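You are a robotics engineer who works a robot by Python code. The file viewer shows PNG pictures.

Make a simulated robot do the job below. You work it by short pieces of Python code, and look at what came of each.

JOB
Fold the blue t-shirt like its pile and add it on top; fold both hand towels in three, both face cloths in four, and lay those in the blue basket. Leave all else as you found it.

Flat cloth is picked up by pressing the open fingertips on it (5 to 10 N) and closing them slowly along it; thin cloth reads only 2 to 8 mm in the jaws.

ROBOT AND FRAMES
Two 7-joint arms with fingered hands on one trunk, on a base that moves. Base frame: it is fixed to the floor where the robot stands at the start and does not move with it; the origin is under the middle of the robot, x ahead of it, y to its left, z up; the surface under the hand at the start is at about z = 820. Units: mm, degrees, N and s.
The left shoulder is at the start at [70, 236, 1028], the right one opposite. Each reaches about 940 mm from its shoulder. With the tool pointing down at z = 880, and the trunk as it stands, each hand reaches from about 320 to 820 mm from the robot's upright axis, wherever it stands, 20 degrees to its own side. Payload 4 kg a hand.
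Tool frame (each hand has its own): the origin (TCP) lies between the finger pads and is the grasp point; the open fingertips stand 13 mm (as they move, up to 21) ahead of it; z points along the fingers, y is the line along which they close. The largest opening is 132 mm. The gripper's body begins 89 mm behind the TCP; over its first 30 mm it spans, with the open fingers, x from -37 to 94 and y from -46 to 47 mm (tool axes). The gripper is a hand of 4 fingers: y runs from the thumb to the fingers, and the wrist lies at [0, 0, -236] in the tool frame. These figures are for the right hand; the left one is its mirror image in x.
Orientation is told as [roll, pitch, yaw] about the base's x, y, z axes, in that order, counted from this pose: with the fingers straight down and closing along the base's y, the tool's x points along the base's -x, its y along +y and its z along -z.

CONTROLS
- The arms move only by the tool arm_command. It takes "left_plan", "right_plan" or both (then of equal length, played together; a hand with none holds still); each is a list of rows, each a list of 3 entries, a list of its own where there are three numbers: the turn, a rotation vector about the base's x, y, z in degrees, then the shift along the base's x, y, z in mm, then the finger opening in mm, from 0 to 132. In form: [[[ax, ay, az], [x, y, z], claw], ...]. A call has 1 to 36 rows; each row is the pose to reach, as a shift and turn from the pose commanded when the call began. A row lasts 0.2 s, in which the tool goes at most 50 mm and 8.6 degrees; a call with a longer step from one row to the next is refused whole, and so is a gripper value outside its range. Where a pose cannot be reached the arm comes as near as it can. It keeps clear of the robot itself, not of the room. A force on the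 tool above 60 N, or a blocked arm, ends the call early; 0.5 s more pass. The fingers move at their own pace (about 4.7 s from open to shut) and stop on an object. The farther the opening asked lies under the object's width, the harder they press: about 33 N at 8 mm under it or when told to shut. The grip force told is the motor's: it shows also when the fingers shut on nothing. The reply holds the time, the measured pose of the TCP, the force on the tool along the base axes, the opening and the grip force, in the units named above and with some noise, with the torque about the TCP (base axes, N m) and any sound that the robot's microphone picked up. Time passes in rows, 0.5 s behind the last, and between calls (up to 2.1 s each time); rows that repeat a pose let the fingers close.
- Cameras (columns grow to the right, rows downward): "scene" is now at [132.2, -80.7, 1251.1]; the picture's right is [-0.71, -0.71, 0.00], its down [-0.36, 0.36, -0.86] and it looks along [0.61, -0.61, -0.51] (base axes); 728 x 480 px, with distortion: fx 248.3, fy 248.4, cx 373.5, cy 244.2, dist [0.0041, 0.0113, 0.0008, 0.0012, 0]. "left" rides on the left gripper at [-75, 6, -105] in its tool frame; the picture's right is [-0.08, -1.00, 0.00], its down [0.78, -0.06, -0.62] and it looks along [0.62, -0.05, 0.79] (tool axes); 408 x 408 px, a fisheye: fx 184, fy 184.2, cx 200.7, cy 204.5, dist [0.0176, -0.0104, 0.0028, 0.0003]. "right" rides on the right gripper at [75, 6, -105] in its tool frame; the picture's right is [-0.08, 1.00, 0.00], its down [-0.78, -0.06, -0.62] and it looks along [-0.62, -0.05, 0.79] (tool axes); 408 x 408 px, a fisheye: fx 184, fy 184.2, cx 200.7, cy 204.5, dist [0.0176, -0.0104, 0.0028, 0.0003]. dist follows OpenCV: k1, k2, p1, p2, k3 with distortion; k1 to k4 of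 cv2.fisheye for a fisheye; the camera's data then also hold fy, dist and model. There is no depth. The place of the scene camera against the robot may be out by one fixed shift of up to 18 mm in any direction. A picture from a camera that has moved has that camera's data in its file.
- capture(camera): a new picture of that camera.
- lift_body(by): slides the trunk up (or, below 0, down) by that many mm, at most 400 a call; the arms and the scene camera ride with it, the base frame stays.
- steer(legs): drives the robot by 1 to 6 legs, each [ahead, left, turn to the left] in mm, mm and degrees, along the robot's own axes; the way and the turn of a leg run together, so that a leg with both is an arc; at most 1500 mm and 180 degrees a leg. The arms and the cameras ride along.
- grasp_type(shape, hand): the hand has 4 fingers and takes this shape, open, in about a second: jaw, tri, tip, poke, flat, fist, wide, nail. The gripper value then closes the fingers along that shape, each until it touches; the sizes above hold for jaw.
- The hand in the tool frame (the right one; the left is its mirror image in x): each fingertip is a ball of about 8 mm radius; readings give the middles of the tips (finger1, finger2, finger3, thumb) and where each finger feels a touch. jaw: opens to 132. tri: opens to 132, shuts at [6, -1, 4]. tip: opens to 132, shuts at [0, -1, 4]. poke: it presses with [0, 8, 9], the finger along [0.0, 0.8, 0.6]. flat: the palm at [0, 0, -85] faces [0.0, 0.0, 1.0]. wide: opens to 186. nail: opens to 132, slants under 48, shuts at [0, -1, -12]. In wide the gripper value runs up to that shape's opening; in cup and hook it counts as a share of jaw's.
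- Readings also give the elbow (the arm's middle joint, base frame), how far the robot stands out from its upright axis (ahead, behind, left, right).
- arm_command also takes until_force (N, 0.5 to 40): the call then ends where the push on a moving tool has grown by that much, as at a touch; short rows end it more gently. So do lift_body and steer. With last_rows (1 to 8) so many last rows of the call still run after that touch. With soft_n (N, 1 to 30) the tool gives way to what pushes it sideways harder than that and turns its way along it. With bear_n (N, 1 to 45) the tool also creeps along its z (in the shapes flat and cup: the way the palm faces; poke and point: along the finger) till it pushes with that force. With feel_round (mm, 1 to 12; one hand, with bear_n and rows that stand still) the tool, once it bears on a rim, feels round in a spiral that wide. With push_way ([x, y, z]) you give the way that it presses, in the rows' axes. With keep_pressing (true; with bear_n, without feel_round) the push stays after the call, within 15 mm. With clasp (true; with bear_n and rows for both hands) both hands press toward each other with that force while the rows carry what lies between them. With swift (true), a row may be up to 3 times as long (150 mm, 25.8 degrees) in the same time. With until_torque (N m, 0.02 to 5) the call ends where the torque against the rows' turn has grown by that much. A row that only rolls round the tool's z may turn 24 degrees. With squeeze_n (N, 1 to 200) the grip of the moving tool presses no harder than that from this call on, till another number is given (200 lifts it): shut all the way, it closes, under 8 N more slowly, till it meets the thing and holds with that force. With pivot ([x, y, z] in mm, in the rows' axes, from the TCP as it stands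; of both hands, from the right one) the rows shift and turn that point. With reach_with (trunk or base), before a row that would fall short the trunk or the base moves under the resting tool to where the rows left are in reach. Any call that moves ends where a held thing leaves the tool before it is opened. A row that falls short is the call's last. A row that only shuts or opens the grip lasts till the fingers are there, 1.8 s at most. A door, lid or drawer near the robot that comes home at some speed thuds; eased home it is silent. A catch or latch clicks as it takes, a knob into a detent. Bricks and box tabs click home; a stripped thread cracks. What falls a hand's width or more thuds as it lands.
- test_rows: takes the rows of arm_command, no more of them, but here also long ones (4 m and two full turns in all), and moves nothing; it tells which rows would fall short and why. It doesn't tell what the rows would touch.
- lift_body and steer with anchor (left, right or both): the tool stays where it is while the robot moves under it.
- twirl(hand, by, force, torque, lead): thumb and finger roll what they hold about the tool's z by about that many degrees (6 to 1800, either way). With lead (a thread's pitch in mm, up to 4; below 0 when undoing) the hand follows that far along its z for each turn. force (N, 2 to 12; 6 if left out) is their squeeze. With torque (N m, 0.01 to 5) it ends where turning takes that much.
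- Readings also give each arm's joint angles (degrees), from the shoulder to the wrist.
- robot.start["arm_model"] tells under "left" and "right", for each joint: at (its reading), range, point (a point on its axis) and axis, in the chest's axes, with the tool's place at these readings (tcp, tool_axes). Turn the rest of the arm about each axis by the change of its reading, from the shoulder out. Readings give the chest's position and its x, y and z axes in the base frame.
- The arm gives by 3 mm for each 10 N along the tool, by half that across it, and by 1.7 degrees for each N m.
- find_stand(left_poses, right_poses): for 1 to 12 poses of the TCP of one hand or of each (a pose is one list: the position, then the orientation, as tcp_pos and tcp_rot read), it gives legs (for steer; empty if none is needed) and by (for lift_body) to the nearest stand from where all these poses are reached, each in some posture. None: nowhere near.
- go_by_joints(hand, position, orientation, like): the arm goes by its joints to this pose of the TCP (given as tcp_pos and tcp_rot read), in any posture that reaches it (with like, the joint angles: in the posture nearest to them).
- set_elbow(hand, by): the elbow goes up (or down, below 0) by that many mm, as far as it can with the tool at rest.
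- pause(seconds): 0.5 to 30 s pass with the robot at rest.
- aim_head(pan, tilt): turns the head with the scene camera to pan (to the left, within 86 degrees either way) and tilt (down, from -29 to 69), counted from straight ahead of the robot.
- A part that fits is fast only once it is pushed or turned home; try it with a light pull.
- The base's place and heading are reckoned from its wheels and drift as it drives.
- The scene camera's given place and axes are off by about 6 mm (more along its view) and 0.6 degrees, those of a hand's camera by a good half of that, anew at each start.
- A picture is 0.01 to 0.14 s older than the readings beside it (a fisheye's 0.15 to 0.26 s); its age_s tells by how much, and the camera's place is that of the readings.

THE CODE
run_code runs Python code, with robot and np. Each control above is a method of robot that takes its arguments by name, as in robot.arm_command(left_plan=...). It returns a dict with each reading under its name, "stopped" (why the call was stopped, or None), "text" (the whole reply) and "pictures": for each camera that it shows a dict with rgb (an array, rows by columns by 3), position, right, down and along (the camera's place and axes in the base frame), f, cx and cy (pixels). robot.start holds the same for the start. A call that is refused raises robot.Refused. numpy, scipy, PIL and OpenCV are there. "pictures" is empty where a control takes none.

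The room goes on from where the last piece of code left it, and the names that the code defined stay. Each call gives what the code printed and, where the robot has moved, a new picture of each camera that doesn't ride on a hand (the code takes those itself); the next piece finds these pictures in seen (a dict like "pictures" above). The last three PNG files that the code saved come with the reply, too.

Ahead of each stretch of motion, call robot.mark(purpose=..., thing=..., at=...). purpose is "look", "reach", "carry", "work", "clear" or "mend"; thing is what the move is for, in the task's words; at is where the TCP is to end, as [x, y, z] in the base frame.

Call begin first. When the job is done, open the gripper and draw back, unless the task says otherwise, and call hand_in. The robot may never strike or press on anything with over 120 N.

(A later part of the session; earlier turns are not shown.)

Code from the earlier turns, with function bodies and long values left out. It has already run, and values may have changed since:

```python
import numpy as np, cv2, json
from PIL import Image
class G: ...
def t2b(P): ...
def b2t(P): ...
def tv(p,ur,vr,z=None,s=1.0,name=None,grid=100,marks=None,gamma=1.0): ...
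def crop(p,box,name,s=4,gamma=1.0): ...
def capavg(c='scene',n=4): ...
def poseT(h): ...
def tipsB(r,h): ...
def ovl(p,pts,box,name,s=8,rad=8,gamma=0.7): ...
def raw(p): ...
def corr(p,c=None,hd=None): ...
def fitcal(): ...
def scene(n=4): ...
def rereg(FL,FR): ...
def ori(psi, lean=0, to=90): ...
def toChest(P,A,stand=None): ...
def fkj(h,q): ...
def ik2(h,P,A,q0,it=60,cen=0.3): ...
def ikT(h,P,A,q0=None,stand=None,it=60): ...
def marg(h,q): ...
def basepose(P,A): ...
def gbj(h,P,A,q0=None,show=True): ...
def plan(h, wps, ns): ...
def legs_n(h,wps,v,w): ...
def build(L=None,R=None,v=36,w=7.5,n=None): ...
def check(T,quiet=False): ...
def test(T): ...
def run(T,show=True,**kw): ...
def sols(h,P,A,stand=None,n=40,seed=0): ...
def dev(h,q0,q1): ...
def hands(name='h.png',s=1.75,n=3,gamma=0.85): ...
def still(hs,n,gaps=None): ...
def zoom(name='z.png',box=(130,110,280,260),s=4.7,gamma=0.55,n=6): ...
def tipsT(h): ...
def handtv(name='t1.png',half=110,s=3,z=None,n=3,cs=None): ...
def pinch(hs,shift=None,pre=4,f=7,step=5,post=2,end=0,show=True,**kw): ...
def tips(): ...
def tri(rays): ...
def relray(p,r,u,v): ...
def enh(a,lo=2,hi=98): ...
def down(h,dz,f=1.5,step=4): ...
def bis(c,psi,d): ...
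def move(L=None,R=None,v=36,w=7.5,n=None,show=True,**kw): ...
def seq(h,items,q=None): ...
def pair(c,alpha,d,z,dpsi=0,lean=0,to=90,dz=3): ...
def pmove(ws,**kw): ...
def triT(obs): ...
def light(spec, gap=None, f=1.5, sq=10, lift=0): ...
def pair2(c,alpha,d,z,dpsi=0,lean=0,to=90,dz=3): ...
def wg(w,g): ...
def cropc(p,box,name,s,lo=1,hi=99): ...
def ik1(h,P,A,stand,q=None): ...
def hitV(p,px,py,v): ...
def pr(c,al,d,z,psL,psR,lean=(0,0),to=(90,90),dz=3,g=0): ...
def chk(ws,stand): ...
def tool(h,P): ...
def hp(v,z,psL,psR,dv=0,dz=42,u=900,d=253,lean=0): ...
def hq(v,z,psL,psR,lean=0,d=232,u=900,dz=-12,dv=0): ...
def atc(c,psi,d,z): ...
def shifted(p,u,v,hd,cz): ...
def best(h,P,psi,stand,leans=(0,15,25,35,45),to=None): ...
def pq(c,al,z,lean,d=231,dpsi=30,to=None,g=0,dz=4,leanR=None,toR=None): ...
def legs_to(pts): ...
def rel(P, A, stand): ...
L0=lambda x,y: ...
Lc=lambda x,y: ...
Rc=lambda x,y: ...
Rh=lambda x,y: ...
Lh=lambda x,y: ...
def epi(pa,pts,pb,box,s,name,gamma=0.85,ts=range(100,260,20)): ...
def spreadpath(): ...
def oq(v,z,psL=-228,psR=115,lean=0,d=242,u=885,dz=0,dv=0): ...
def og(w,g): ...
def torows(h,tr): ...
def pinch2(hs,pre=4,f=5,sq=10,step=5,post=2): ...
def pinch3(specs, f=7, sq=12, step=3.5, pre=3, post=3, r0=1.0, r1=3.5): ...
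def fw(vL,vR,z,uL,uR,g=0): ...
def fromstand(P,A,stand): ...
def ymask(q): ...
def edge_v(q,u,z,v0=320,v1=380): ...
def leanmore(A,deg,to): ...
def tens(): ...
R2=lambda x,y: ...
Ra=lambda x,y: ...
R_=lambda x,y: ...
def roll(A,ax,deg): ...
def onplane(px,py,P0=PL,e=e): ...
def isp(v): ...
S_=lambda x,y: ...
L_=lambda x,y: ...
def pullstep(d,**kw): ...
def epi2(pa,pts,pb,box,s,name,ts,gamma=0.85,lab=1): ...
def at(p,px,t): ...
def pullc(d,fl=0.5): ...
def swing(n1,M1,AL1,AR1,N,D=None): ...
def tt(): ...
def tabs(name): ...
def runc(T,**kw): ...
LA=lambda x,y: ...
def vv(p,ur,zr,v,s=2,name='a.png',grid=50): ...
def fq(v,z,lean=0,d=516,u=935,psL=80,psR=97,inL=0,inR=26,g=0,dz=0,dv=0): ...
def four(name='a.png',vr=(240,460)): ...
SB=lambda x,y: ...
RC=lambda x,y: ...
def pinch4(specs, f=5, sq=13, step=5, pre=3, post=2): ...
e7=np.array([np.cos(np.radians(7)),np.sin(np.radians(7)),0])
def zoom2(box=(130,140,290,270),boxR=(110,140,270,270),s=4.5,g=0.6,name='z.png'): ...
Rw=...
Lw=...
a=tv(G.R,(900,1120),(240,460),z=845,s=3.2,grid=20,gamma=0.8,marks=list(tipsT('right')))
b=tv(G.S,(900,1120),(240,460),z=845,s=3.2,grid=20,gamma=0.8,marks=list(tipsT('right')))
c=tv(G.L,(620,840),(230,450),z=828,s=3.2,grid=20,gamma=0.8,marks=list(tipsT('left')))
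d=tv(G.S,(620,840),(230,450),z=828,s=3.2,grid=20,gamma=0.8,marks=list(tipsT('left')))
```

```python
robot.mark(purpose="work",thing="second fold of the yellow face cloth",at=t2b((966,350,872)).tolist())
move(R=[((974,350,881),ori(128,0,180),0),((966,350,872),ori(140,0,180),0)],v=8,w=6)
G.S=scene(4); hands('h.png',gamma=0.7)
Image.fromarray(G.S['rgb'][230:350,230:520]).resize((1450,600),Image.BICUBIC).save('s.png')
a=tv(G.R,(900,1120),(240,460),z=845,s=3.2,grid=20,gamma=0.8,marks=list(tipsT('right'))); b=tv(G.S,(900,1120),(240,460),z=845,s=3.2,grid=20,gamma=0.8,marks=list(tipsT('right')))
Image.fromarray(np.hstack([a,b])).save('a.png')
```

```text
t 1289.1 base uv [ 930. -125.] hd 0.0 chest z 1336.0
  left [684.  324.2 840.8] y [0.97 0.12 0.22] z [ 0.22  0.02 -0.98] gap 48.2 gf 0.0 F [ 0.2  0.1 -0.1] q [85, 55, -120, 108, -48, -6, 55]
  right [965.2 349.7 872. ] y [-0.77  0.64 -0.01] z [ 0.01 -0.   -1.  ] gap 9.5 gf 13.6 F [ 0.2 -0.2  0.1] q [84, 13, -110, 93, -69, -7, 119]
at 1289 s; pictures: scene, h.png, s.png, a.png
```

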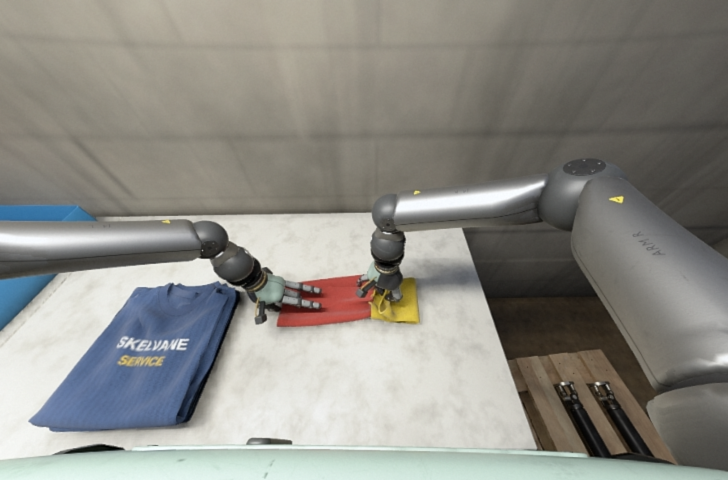

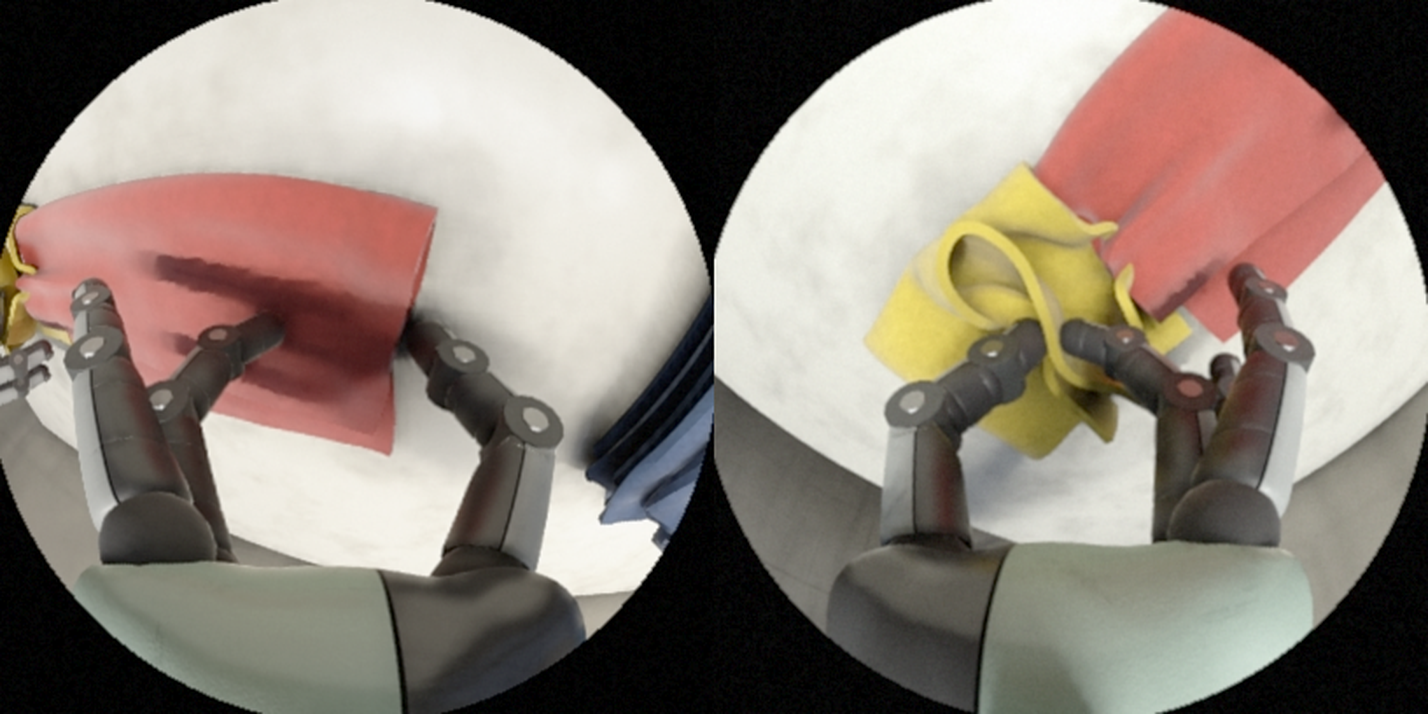

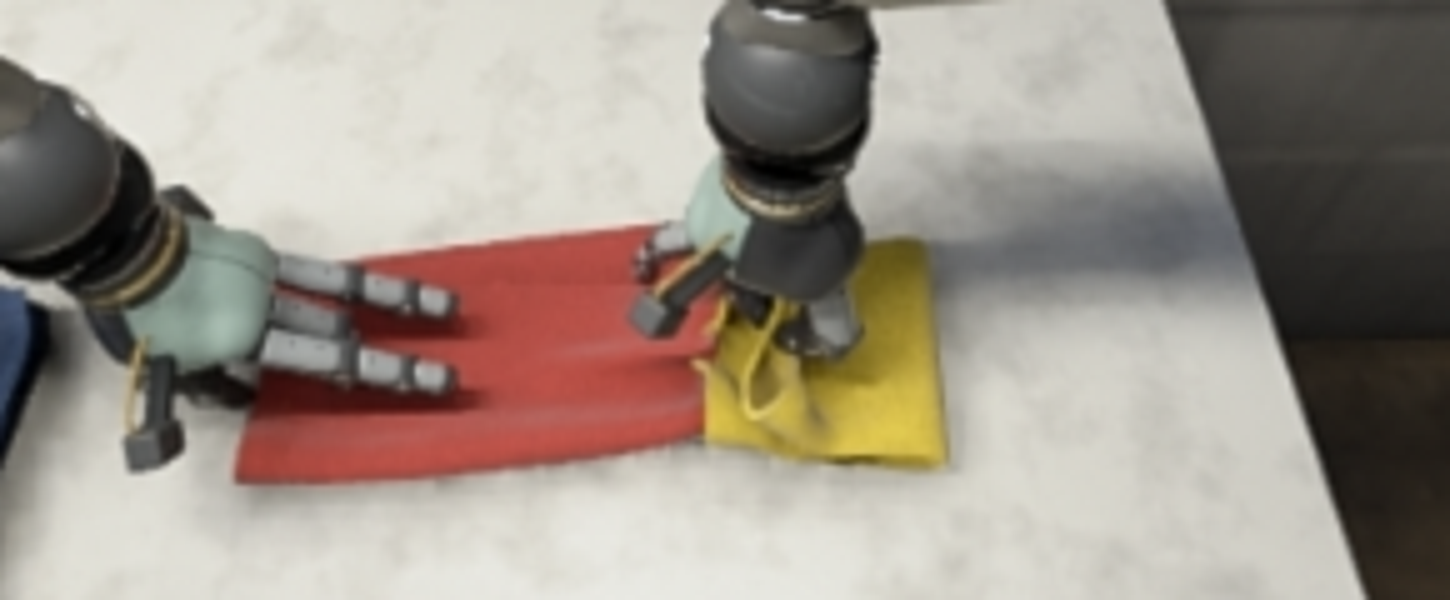

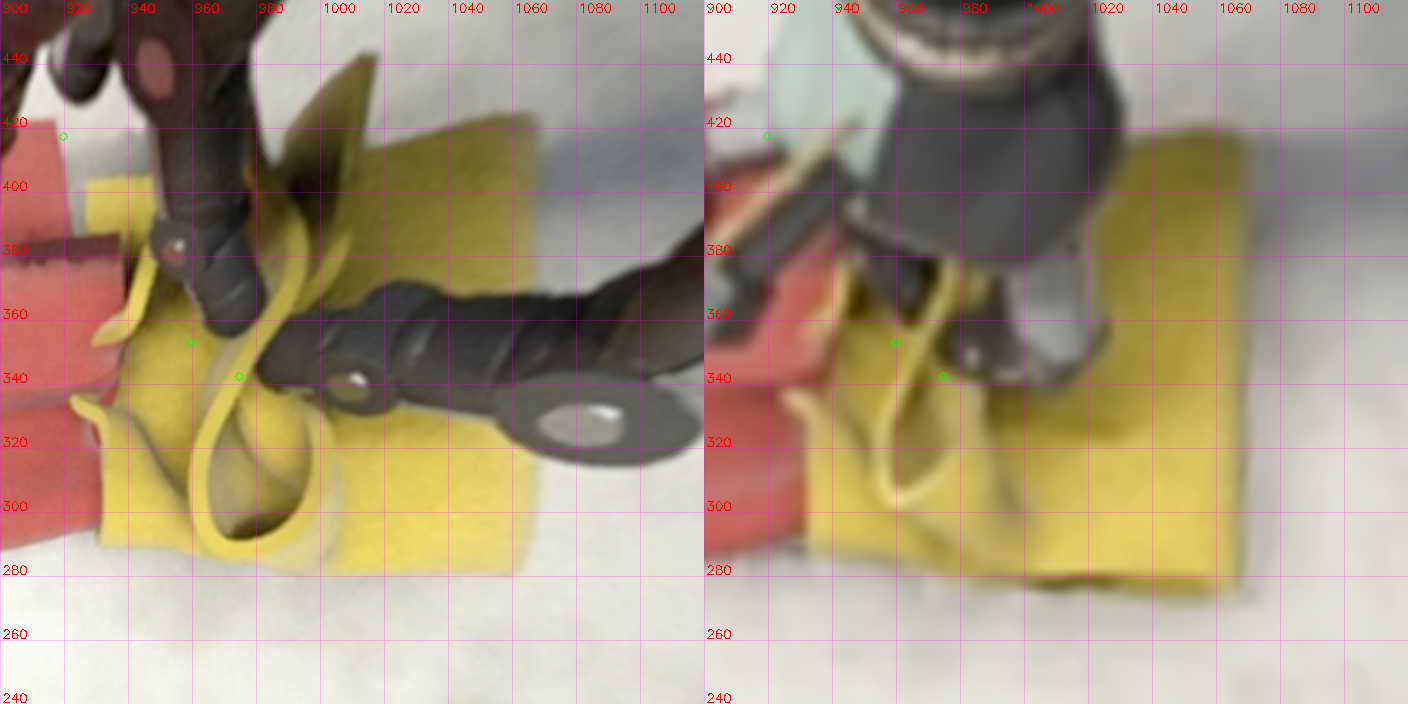

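```python
robot.mark(purpose="clear",thing="yellow face cloth",at=t2b((925,355,930)).tolist())
move(R=[((958,352,871),ori(145,0,180),17),((946,354,871),ori(153,0,180),25),((919,355,875),ori(168,0,180),38),((916,355,895),ori(172,0,180),42),((935,352,935),ori(176,0,180),48)],v=9,w=6)
G.S=scene(4); hands('h.png',gamma=0.8)
Image.fromarray(G.S['rgb'][230:350,230:520]).resize((1450,600),Image.BICUBIC).save('s.png')
a=tv(G.R,(900,1120),(240,460),z=845,s=3.2,grid=20,gamma=0.9,marks=list(tipsT('right'))); b=tv(G.S,(900,1120),(240,460),z=845,s=3.2,grid=20,gamma=0.9,marks=list(tipsT('right')))
Image.fromarray(np.hstack([a,b])).save('a.png')
```

```text
t 1292.9 base uv [ 930. -125.] hd 0.0 chest z 1335.7
  left [684.2 324.1 840.9] y [0.97 0.12 0.22] z [ 0.22  0.02 -0.98] gap 48.2 gf 0.0 F [ 0.2  0.1 -0.1] q [85, 55, -120, 108, -48, -6, 55]
  right [935.3 352.  935. ] y [-1.    0.07  0.01] z [-0.01  0.   -1.  ] gap 46.4 gf 0.0 F [ 0.2 -0.5  0.1] q [93, 10, -110, 96, -70, 1, 90]
at 1293 s; pictures: scene, h.png, s.png, a.png
```

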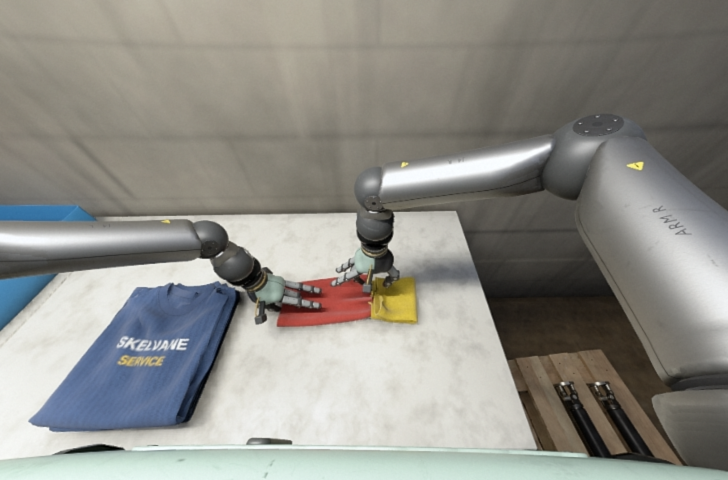

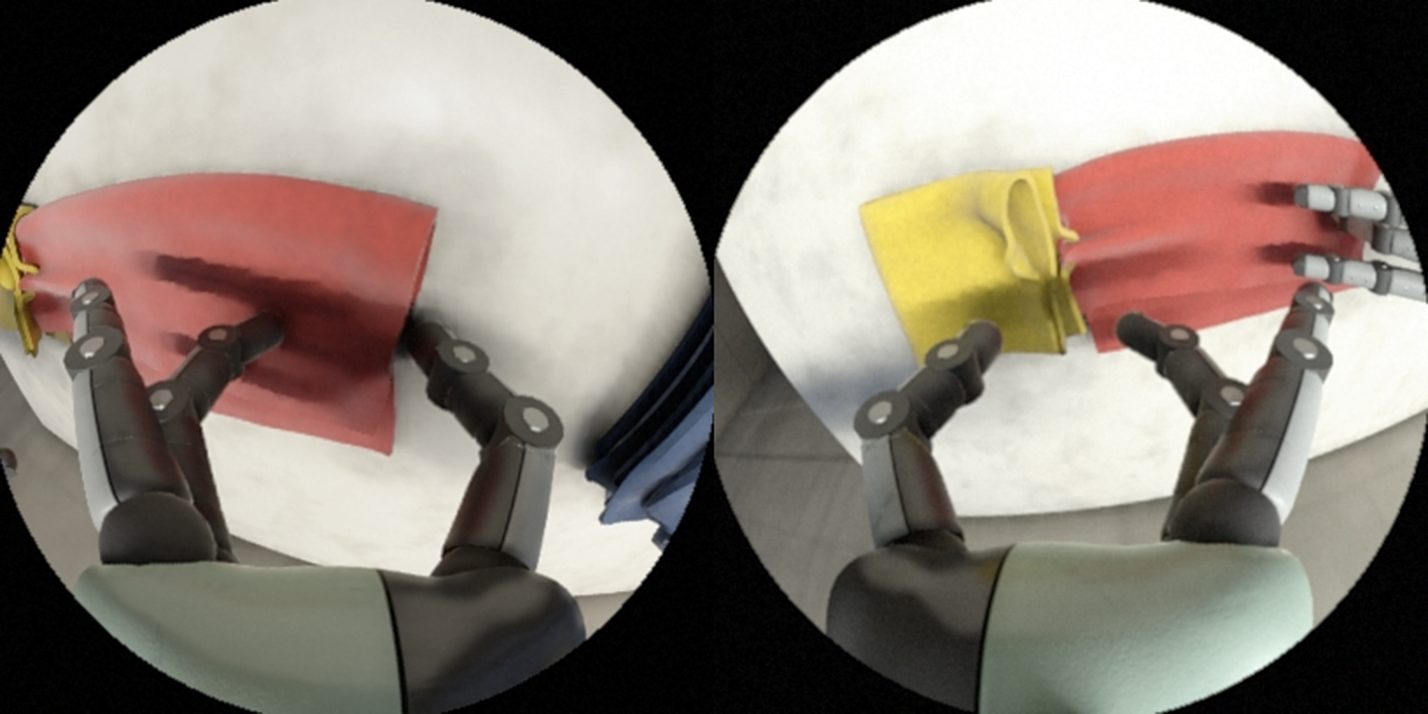

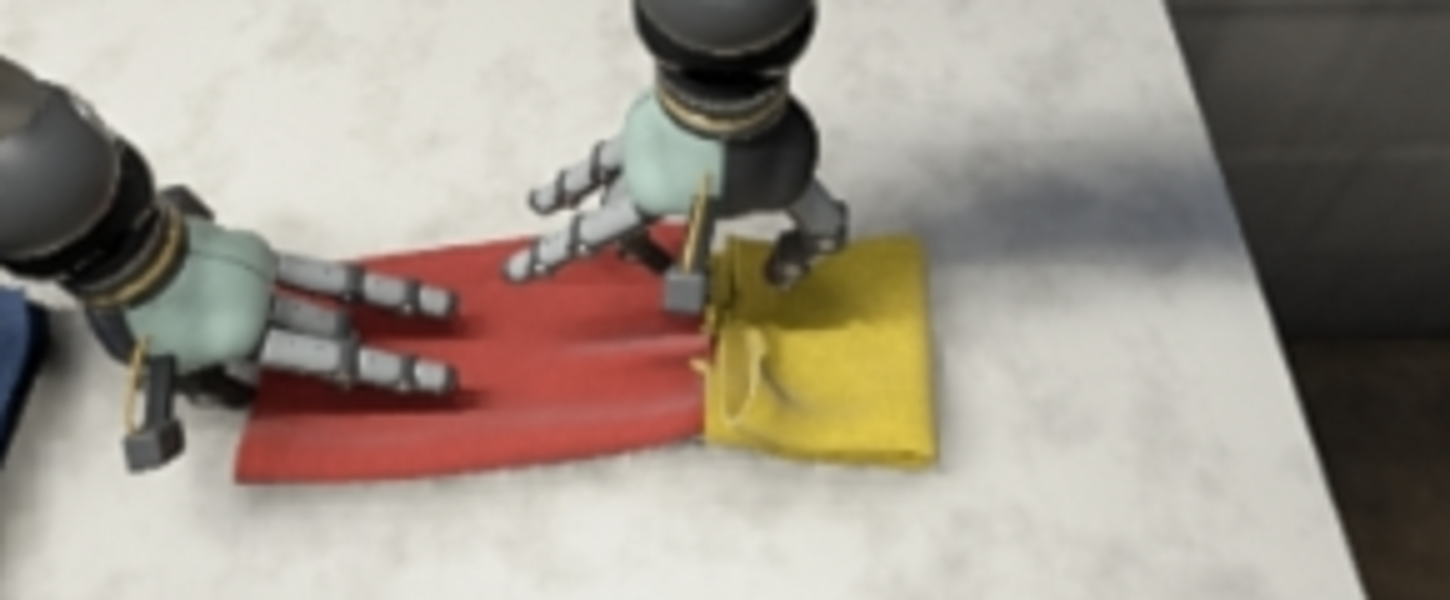

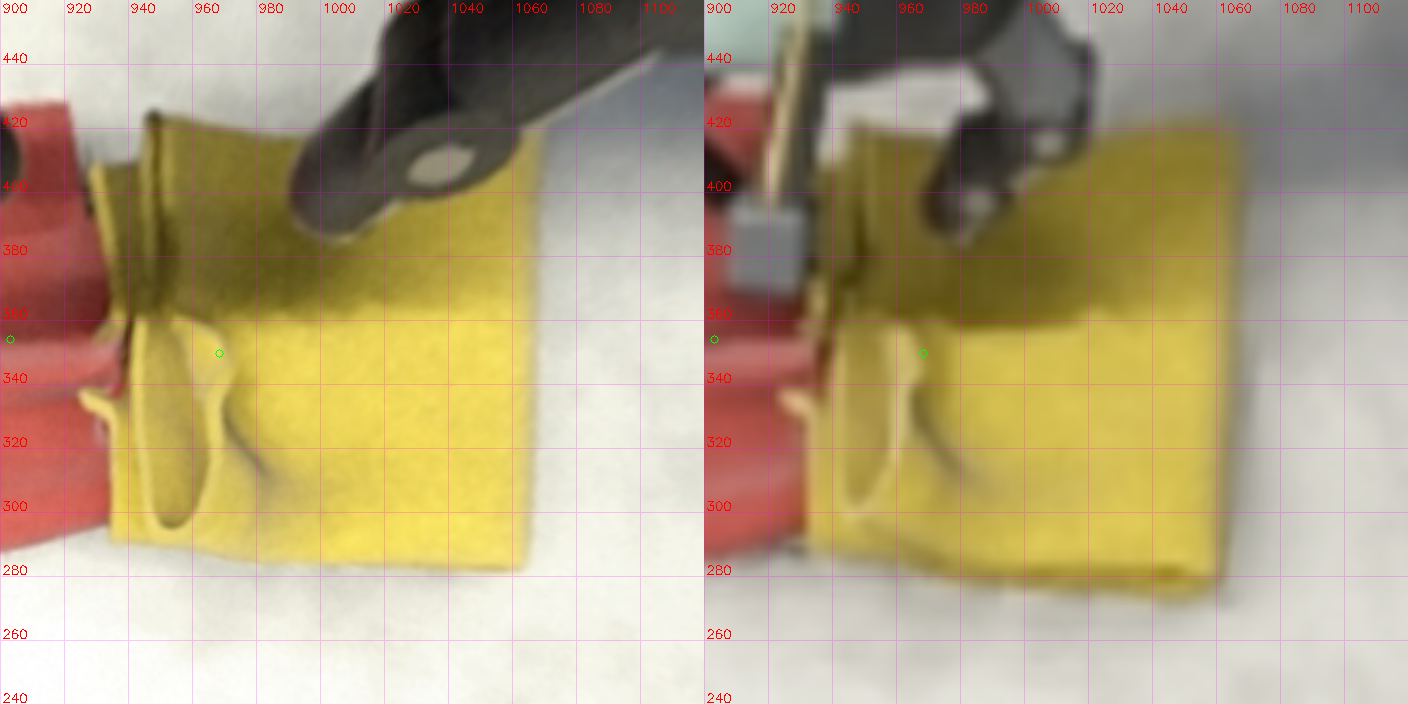

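```python
def trim(pa,za,pta,pb,zb,ptb):
    A=t2b((*pta,za)); B=t2b((*ptb,zb))
    P,e=tri([(pa['position'],A-np.array(pa['position'])),(pb['position'],B-np.array(pb['position']))]); return b2t(P).round(),e
print(b2t(G.R['position']),b2t(G.S['position']),b2t(G.L['position']))
for a,b in [((954,295),(947,300)),((972,343),(965,345)),((967,328),(961,330)),((947,424),(947,421)),((927,337),(926,336)),((1063,283),(1060,279))]:
    try: print(a,trim(G.R,845,a,G.S,845,b))
    except Exception as e: print(e)
G.L=capavg('left',6); G.R=capavg('right',6)
zoom2(box=(0,105,60,215),boxR=(140,85,230,215),s=7,g=0.9) if False else None
crop(G.L,(0,105,70,215),'z.png',s=8); crop(G.R,(130,85,230,215),'y.png',s=8)
```

```text
[ 924.78351327  277.99848947 1040.4       ] [ 934.35817599   18.66694821 1519.24059238] [676.66136955 247.36188074 944.        ]
(954, 295) (array([ 1538., -1257.,   998.]), [9504.3, 9504.3])
(972, 343) (array([ 2862., -1205.,  1015.]), [21306.4, 21306.4])
(967, 328) (array([ 2388., -1376.,   933.]), [17396.7, 17396.7])
(947, 424) (array([3409., 2930., 3303.]), [66598.2, 66598.2])
(927, 337) (array([ 1472., -3215.,    -9.]), [49311.9, 49311.9])
(1063, 283) (array([1567., -395., 1478.]), [3334.6, 3334.6])
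at 1293 s; pictures: z.png, y.png
```

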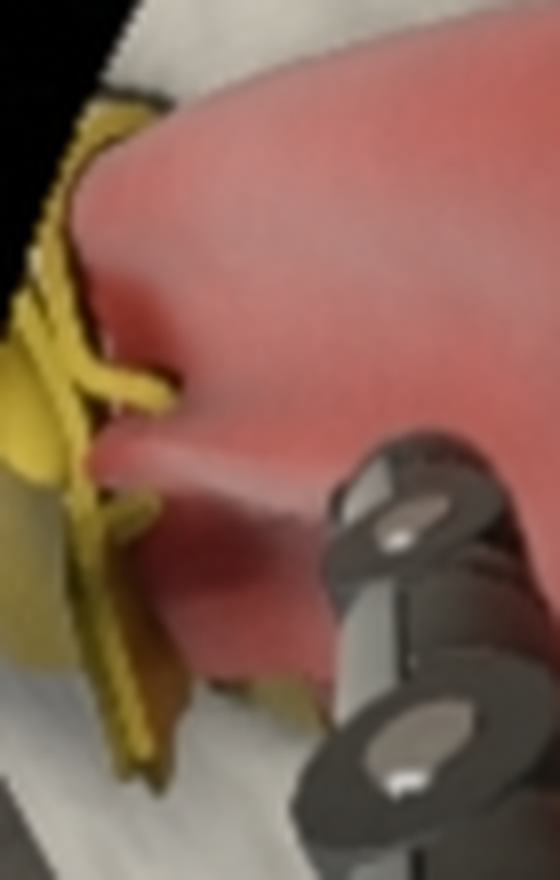

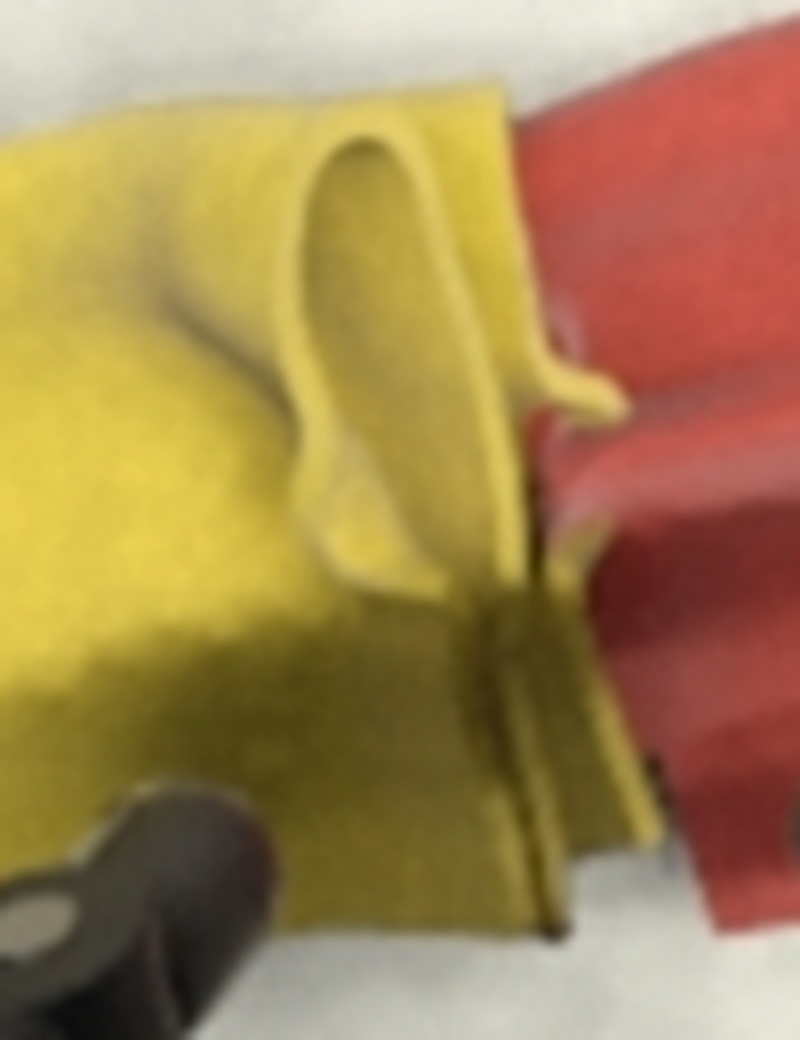

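```python
def trim(pa,za,pta,pb,zb,ptb):
    A=t2b((*pta,za))-np.array(pa['position']); B=t2b((*ptb,zb))-np.array(pb['position'])
    P,e=tri([(pa['position'],A/np.linalg.norm(A)),(pb['position'],B/np.linalg.norm(B))]); return b2t(P).round(),e
robot.mark(purpose="work",thing="smooth the rim of the yellow face cloth",at=t2b((912,337,886)).tolist())
A=ori(178,12,178); th=lambda p: np.array(p,float)-A@np.array([0,-32.,4])
move(R=[(th((998,341,895)),A,46),(th((997,339,865)),A,46),(th((970,337,865)),A,46),(th((943,336,876)),A,46),(th((938,336,900)),A,46),((975,335,945),ori(180,6,180),46)],v=13)
G.S=scene(4); G.R=capavg('right',4)
Image.fromarray(G.S['rgb'][230:350,230:520]).resize((1450,600),Image.BICUBIC).save('s.png')
a=tv(G.R,(900,1120),(240,460),z=845,s=3.2,grid=20,gamma=0.9); b=tv(G.S,(900,1120),(240,460),z=845,s=3.2,grid=20,gamma=0.9)
Image.fromarray(np.hstack([a,b])).save('a.png')
```

```text
t 1297.6 base uv [ 930. -125.] hd 0.0 chest z 1333.5
  left [684.6 324.1 841.1] y [0.97 0.12 0.21] z [ 0.21  0.02 -0.98] gap 48.2 gf 0.1 F [0.3 0.1 0. ] q [85, 55, -120, 108, -48, -6, 56]
  right [975.  334.9 945.7] y [-0.99  0.01  0.11] z [-0.11 -0.   -0.99] gap 45.1 gf 0.2 F [ 0.3 -0.5  0.3] q [94, 22, -109, 108, -66, -1, 84]
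at 1298 s; pictures: scene, s.png, a.png
```

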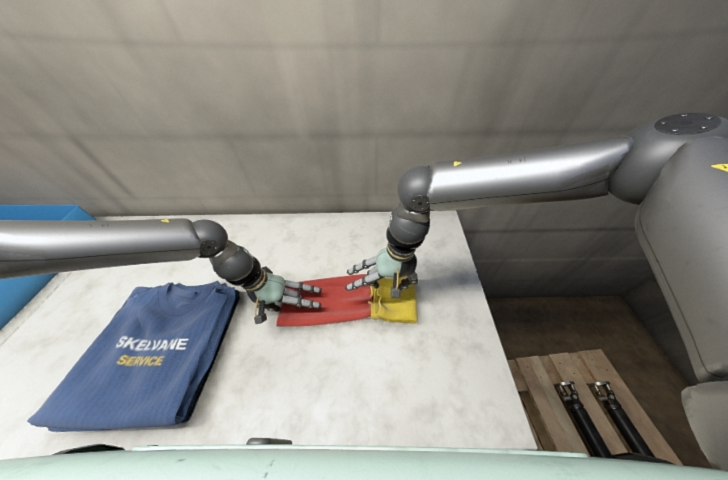

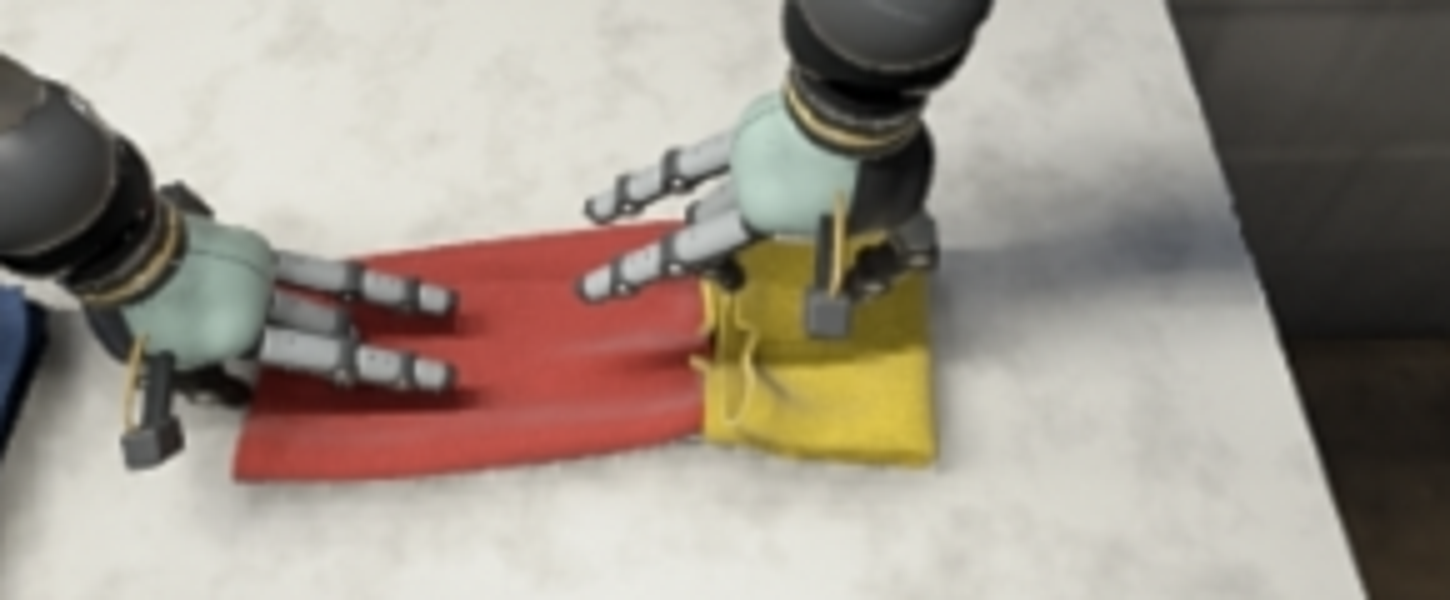

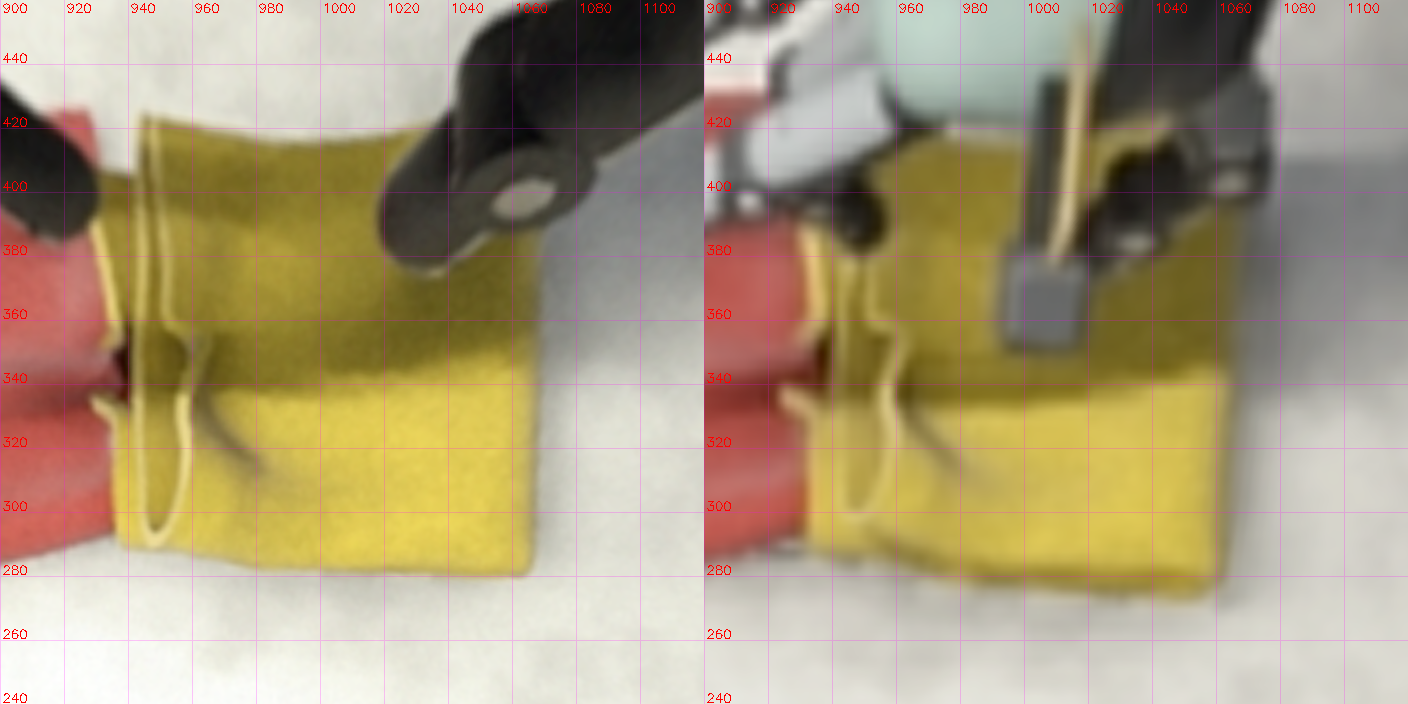

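```python
robot.mark(purpose="reach",thing="outer end of the red face cloth",at=t2b((697,326,833)).tolist())
P,A=poseT('left')
r=run({'left':[(P,A,48)]*4},True,bear_n=6); print(tipsT('left').round(1))
if 'left_touch' in r:
    r=pinch4({'left':(ori(7,11,7),e7*13)},pre=0,f=6,step=4)
    print(tipsT('left').round(1))
G.L=capavg('left',6); crop(G.L,(110,100,310,280),'z.png',s=5,gamma=0.6)
```

```text
t 1298.6 base uv [ 930. -125.] hd 0.0 chest z 1333.5
  left [684.7 324.4 839.1] y [0.97 0.12 0.21] z [ 0.21  0.02 -0.98] gap 48.0 gf 0.0 F [-1.  -0.8  5.2] q [85, 54, -120, 108, -48, -6, 56]
  right [975.2 335.1 945.2] y [-0.99  0.01  0.11] z [-0.11 -0.   -0.99] gap 45.1 gf 0.0 F [ 0.4 -0.5  0.1] q [94, 22, -109, 108, -66, -1, 84]
   > left_touch: [-, -, -, [-1.8, -37.0, 13.9]]
[[783.8 314.  871.3]
 [718.3 328.2 839.7]
 [778.  358.8 870.8]
 [652.9 320.7 828.3]]
t 1301.8 base uv [ 930. -125.] hd 0.0 chest z 1333.6
  left [698.6 326.1 833.6] y [0.97 0.12 0.19] z [ 0.19  0.02 -0.98] gap 13.4 gf 12.8 F [-1.8 -0.5  5.8] q [84, 52, -119, 107, -48, -7, 58]
  right [975.2 334.9 945.4] y [-0.99  0.01  0.11] z [-0.11 -0.   -0.99] gap 45.1 gf 0.0 F [ 0.3 -0.7  0. ] q [94, 22, -109, 108, -66, -1, 84]
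   > left_touch: [-, -, -, [-3.1, -15.7, 13.0]]
[[782.7 313.3 847.7]
 [704.4 326.7 833.4]
 [778.2 358.3 847.9]
 [684.8 324.  829. ]]
at 1302 s; pictures: scene, z.png
```

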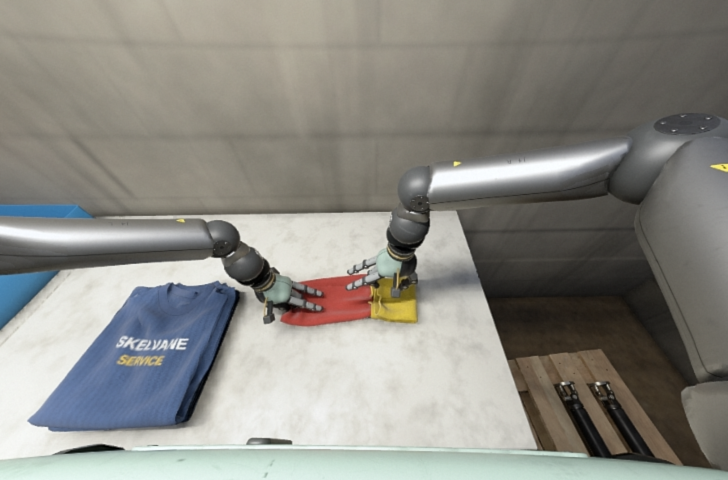

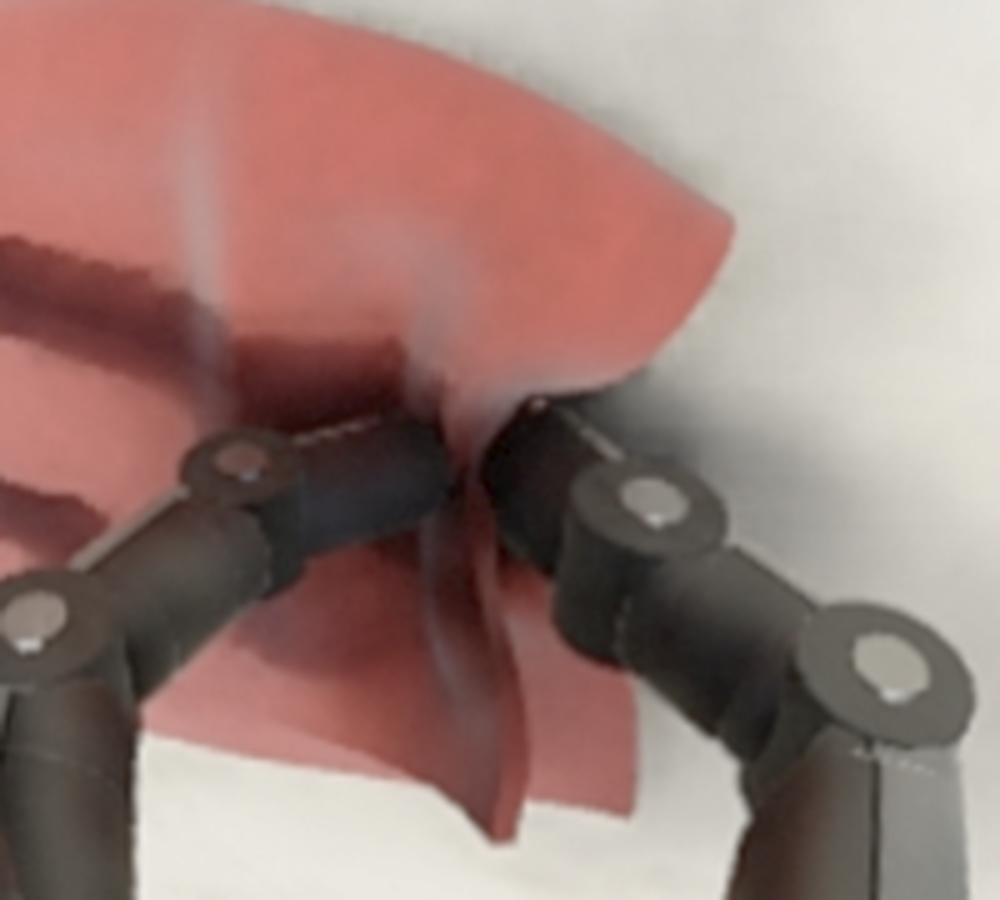

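```python
robot.mark(purpose="work",thing="second fold of the red face cloth",at=t2b((710,328,885)).tolist())
PL,AL=poseT('left')
move(L=[(PL+[1,0,18],AL,0),(PL+e7*10+[0,0,52],ori(7,6,7),0)],R=[((1040,320,970),ori(200,6,150),50),((1100,305,985),ori(220,8,120),55)],v=14)
G.S=scene(4); hands('h.png',gamma=0.7)
Image.fromarray(G.S['rgb'][230:350,230:520]).resize((1450,600),Image.BICUBIC).save('s.png')
```

```text
t 1304.9 base uv [ 930. -125.] hd 0.0 chest z 1337.0
  left [709.3 326.9 885. ] y [0.99 0.12 0.1 ] z [ 0.1   0.01 -0.99] gap 9.9 gf 13.4 F [ 0.   0.2 -0.1] q [90, 49, -117, 112, -59, -8, 67]
  right [1100.5  305.1  985.5] y [-0.77 -0.64 -0.03] z [-0.07  0.12 -0.99] gap 53.9 gf 0.1 F [ 0.2 -0.2 -0.1] q [104, 43, -116, 129, -66, -8, 43]
at 1305 s; pictures: scene, h.png, s.png
```

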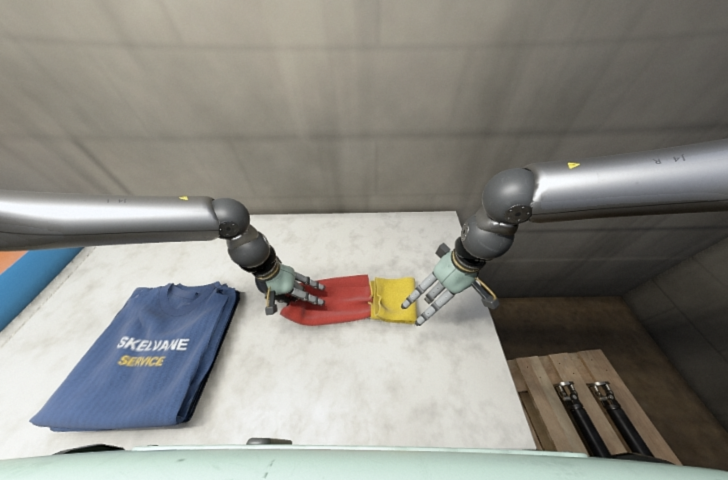

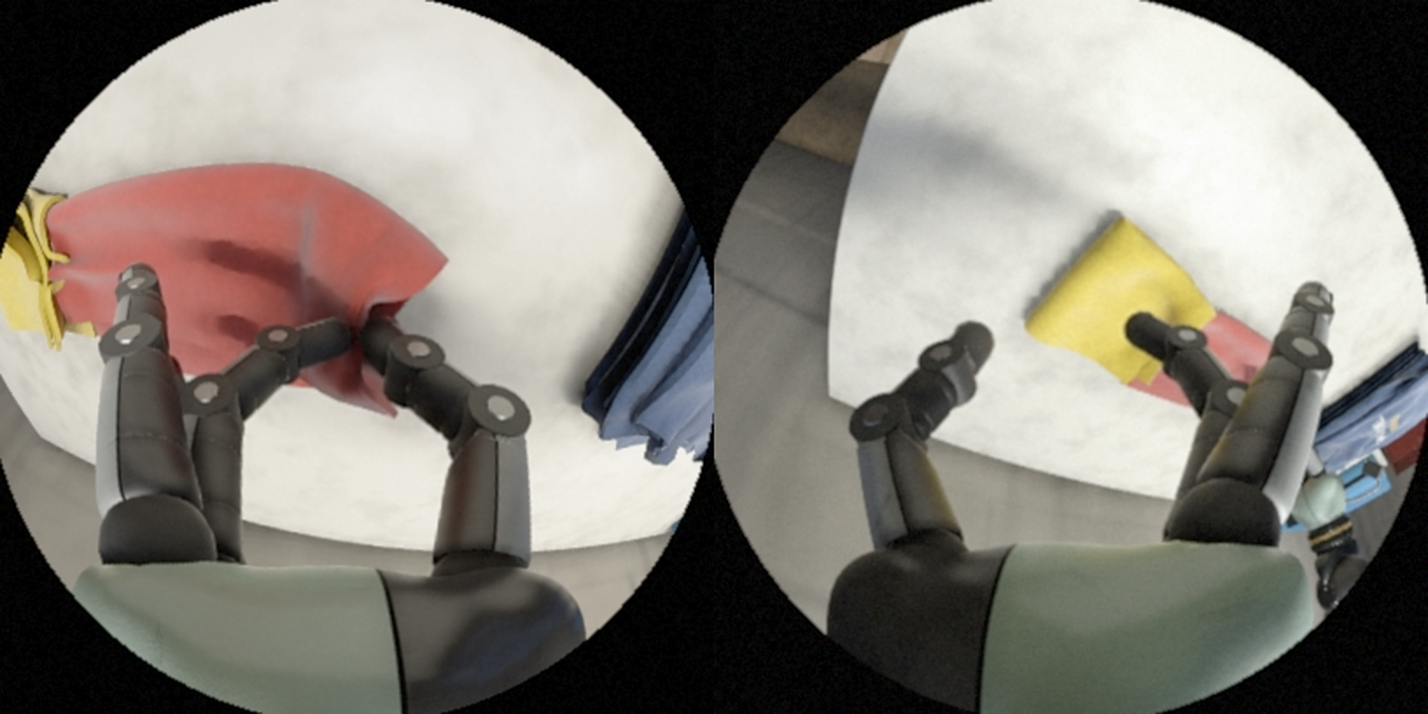

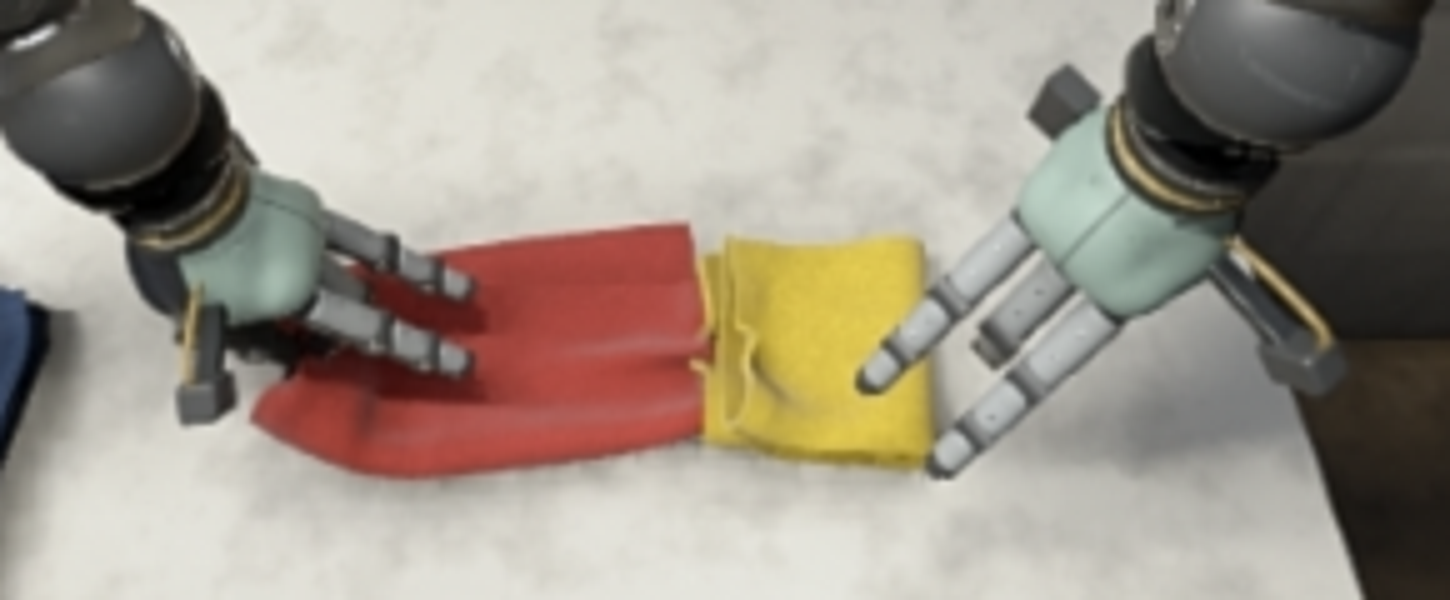

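```python
G.L=capavg('left',6); crop(G.L,(120,90,290,260),'z.png',s=6,gamma=0.6)
a=tv(G.L,(620,960),(230,470),z=828,s=2.1,grid=20,gamma=0.7,marks=list(tipsT('left'))); b=tv(G.S,(620,960),(230,470),z=828,s=2.1,grid=20,gamma=0.7)
Image.fromarray(np.hstack([a,b])).save('a.png')
```

```text
at 1305 s; pictures: z.png, a.png
```

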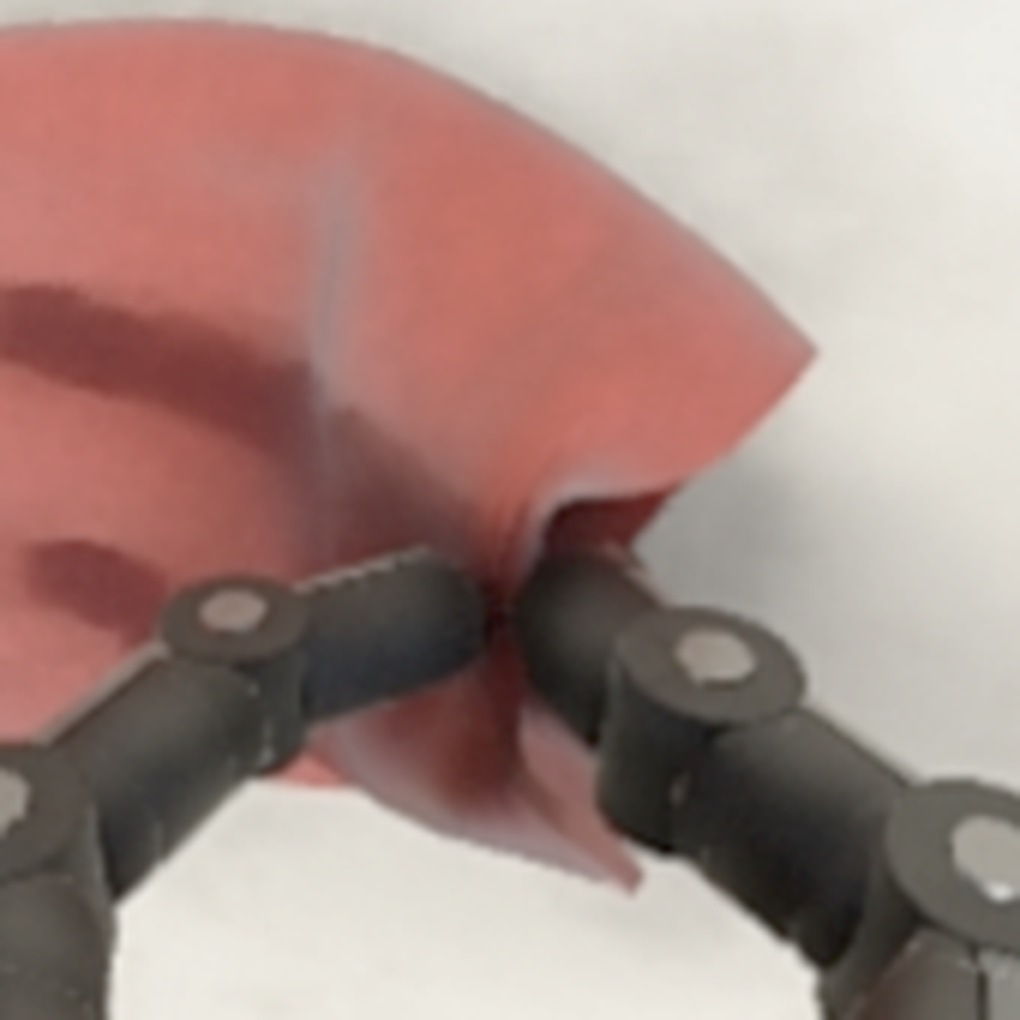

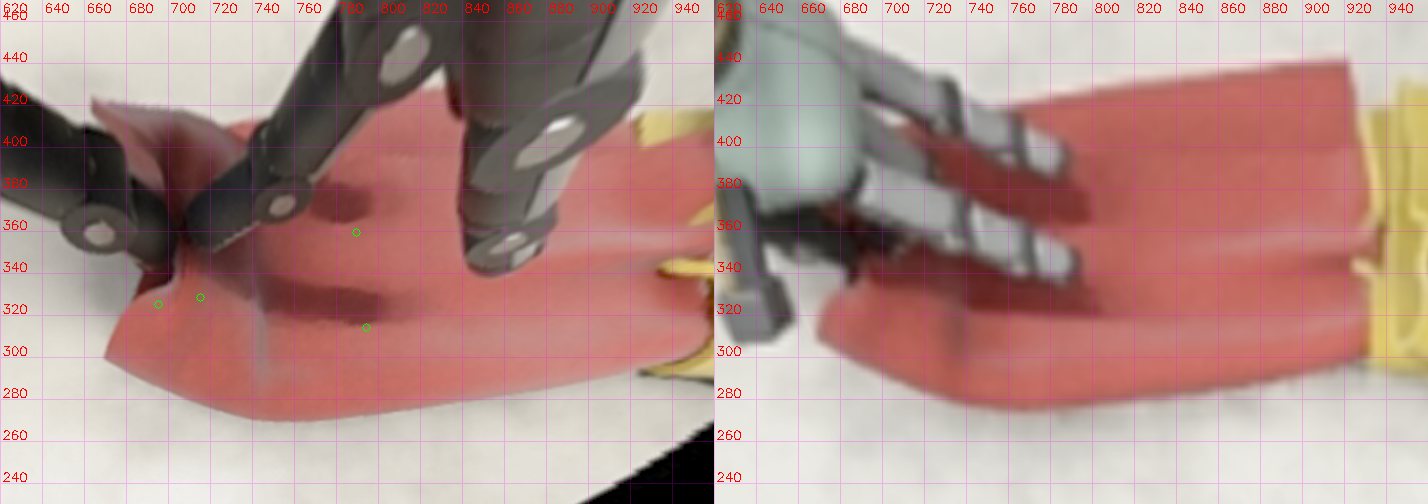

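```python
robot.mark(purpose="work",thing="second fold of the red face cloth",at=t2b((866,348,892)).tolist())
Lw=[((738,331,910),ori(10,2,7),0),((785,337,924),ori(18,-6,7),0),((832,343,915),ori(30,-10,7),0),((864,347,894),ori(38,-8,7),0)]
move(L=Lw,v=16)
G.S=scene(4); hands('h.png',gamma=0.7)
Image.fromarray(G.S['rgb'][230:350,230:520]).resize((1450,600),Image.BICUBIC).save('s.png')
a=tv(G.L,(760,980),(240,460),z=845,s=3.2,grid=20,gamma=0.7,marks=list(tipsT('left'))); b=tv(G.S,(760,980),(240,460),z=845,s=3.2,grid=20,gamma=0.7,marks=list(tipsT('left')))
Image.fromarray(np.hstack([a,b])).save('a.png')
```

```text
t 1308.7 base uv [ 930. -125.] hd 0.0 chest z 1339.4
  left [864.  347.9 893.6] y [ 0.78  0.61 -0.11] z [-0.14 -0.01 -0.99] gap 9.7 gf 13.3 F [ 0.  -0.1 -0.2] q [91, 11, -116, 95, -72, -2, 122]
  right [1100.8  305.2  984.4] y [-0.77 -0.64 -0.02] z [-0.07  0.12 -0.99] gap 53.9 gf 0.0 F [ 0.3 -0.4 -0.1] q [104, 42, -116, 129, -66, -9, 43]
at 1309 s; pictures: scene, h.png, s.png, a.png
```

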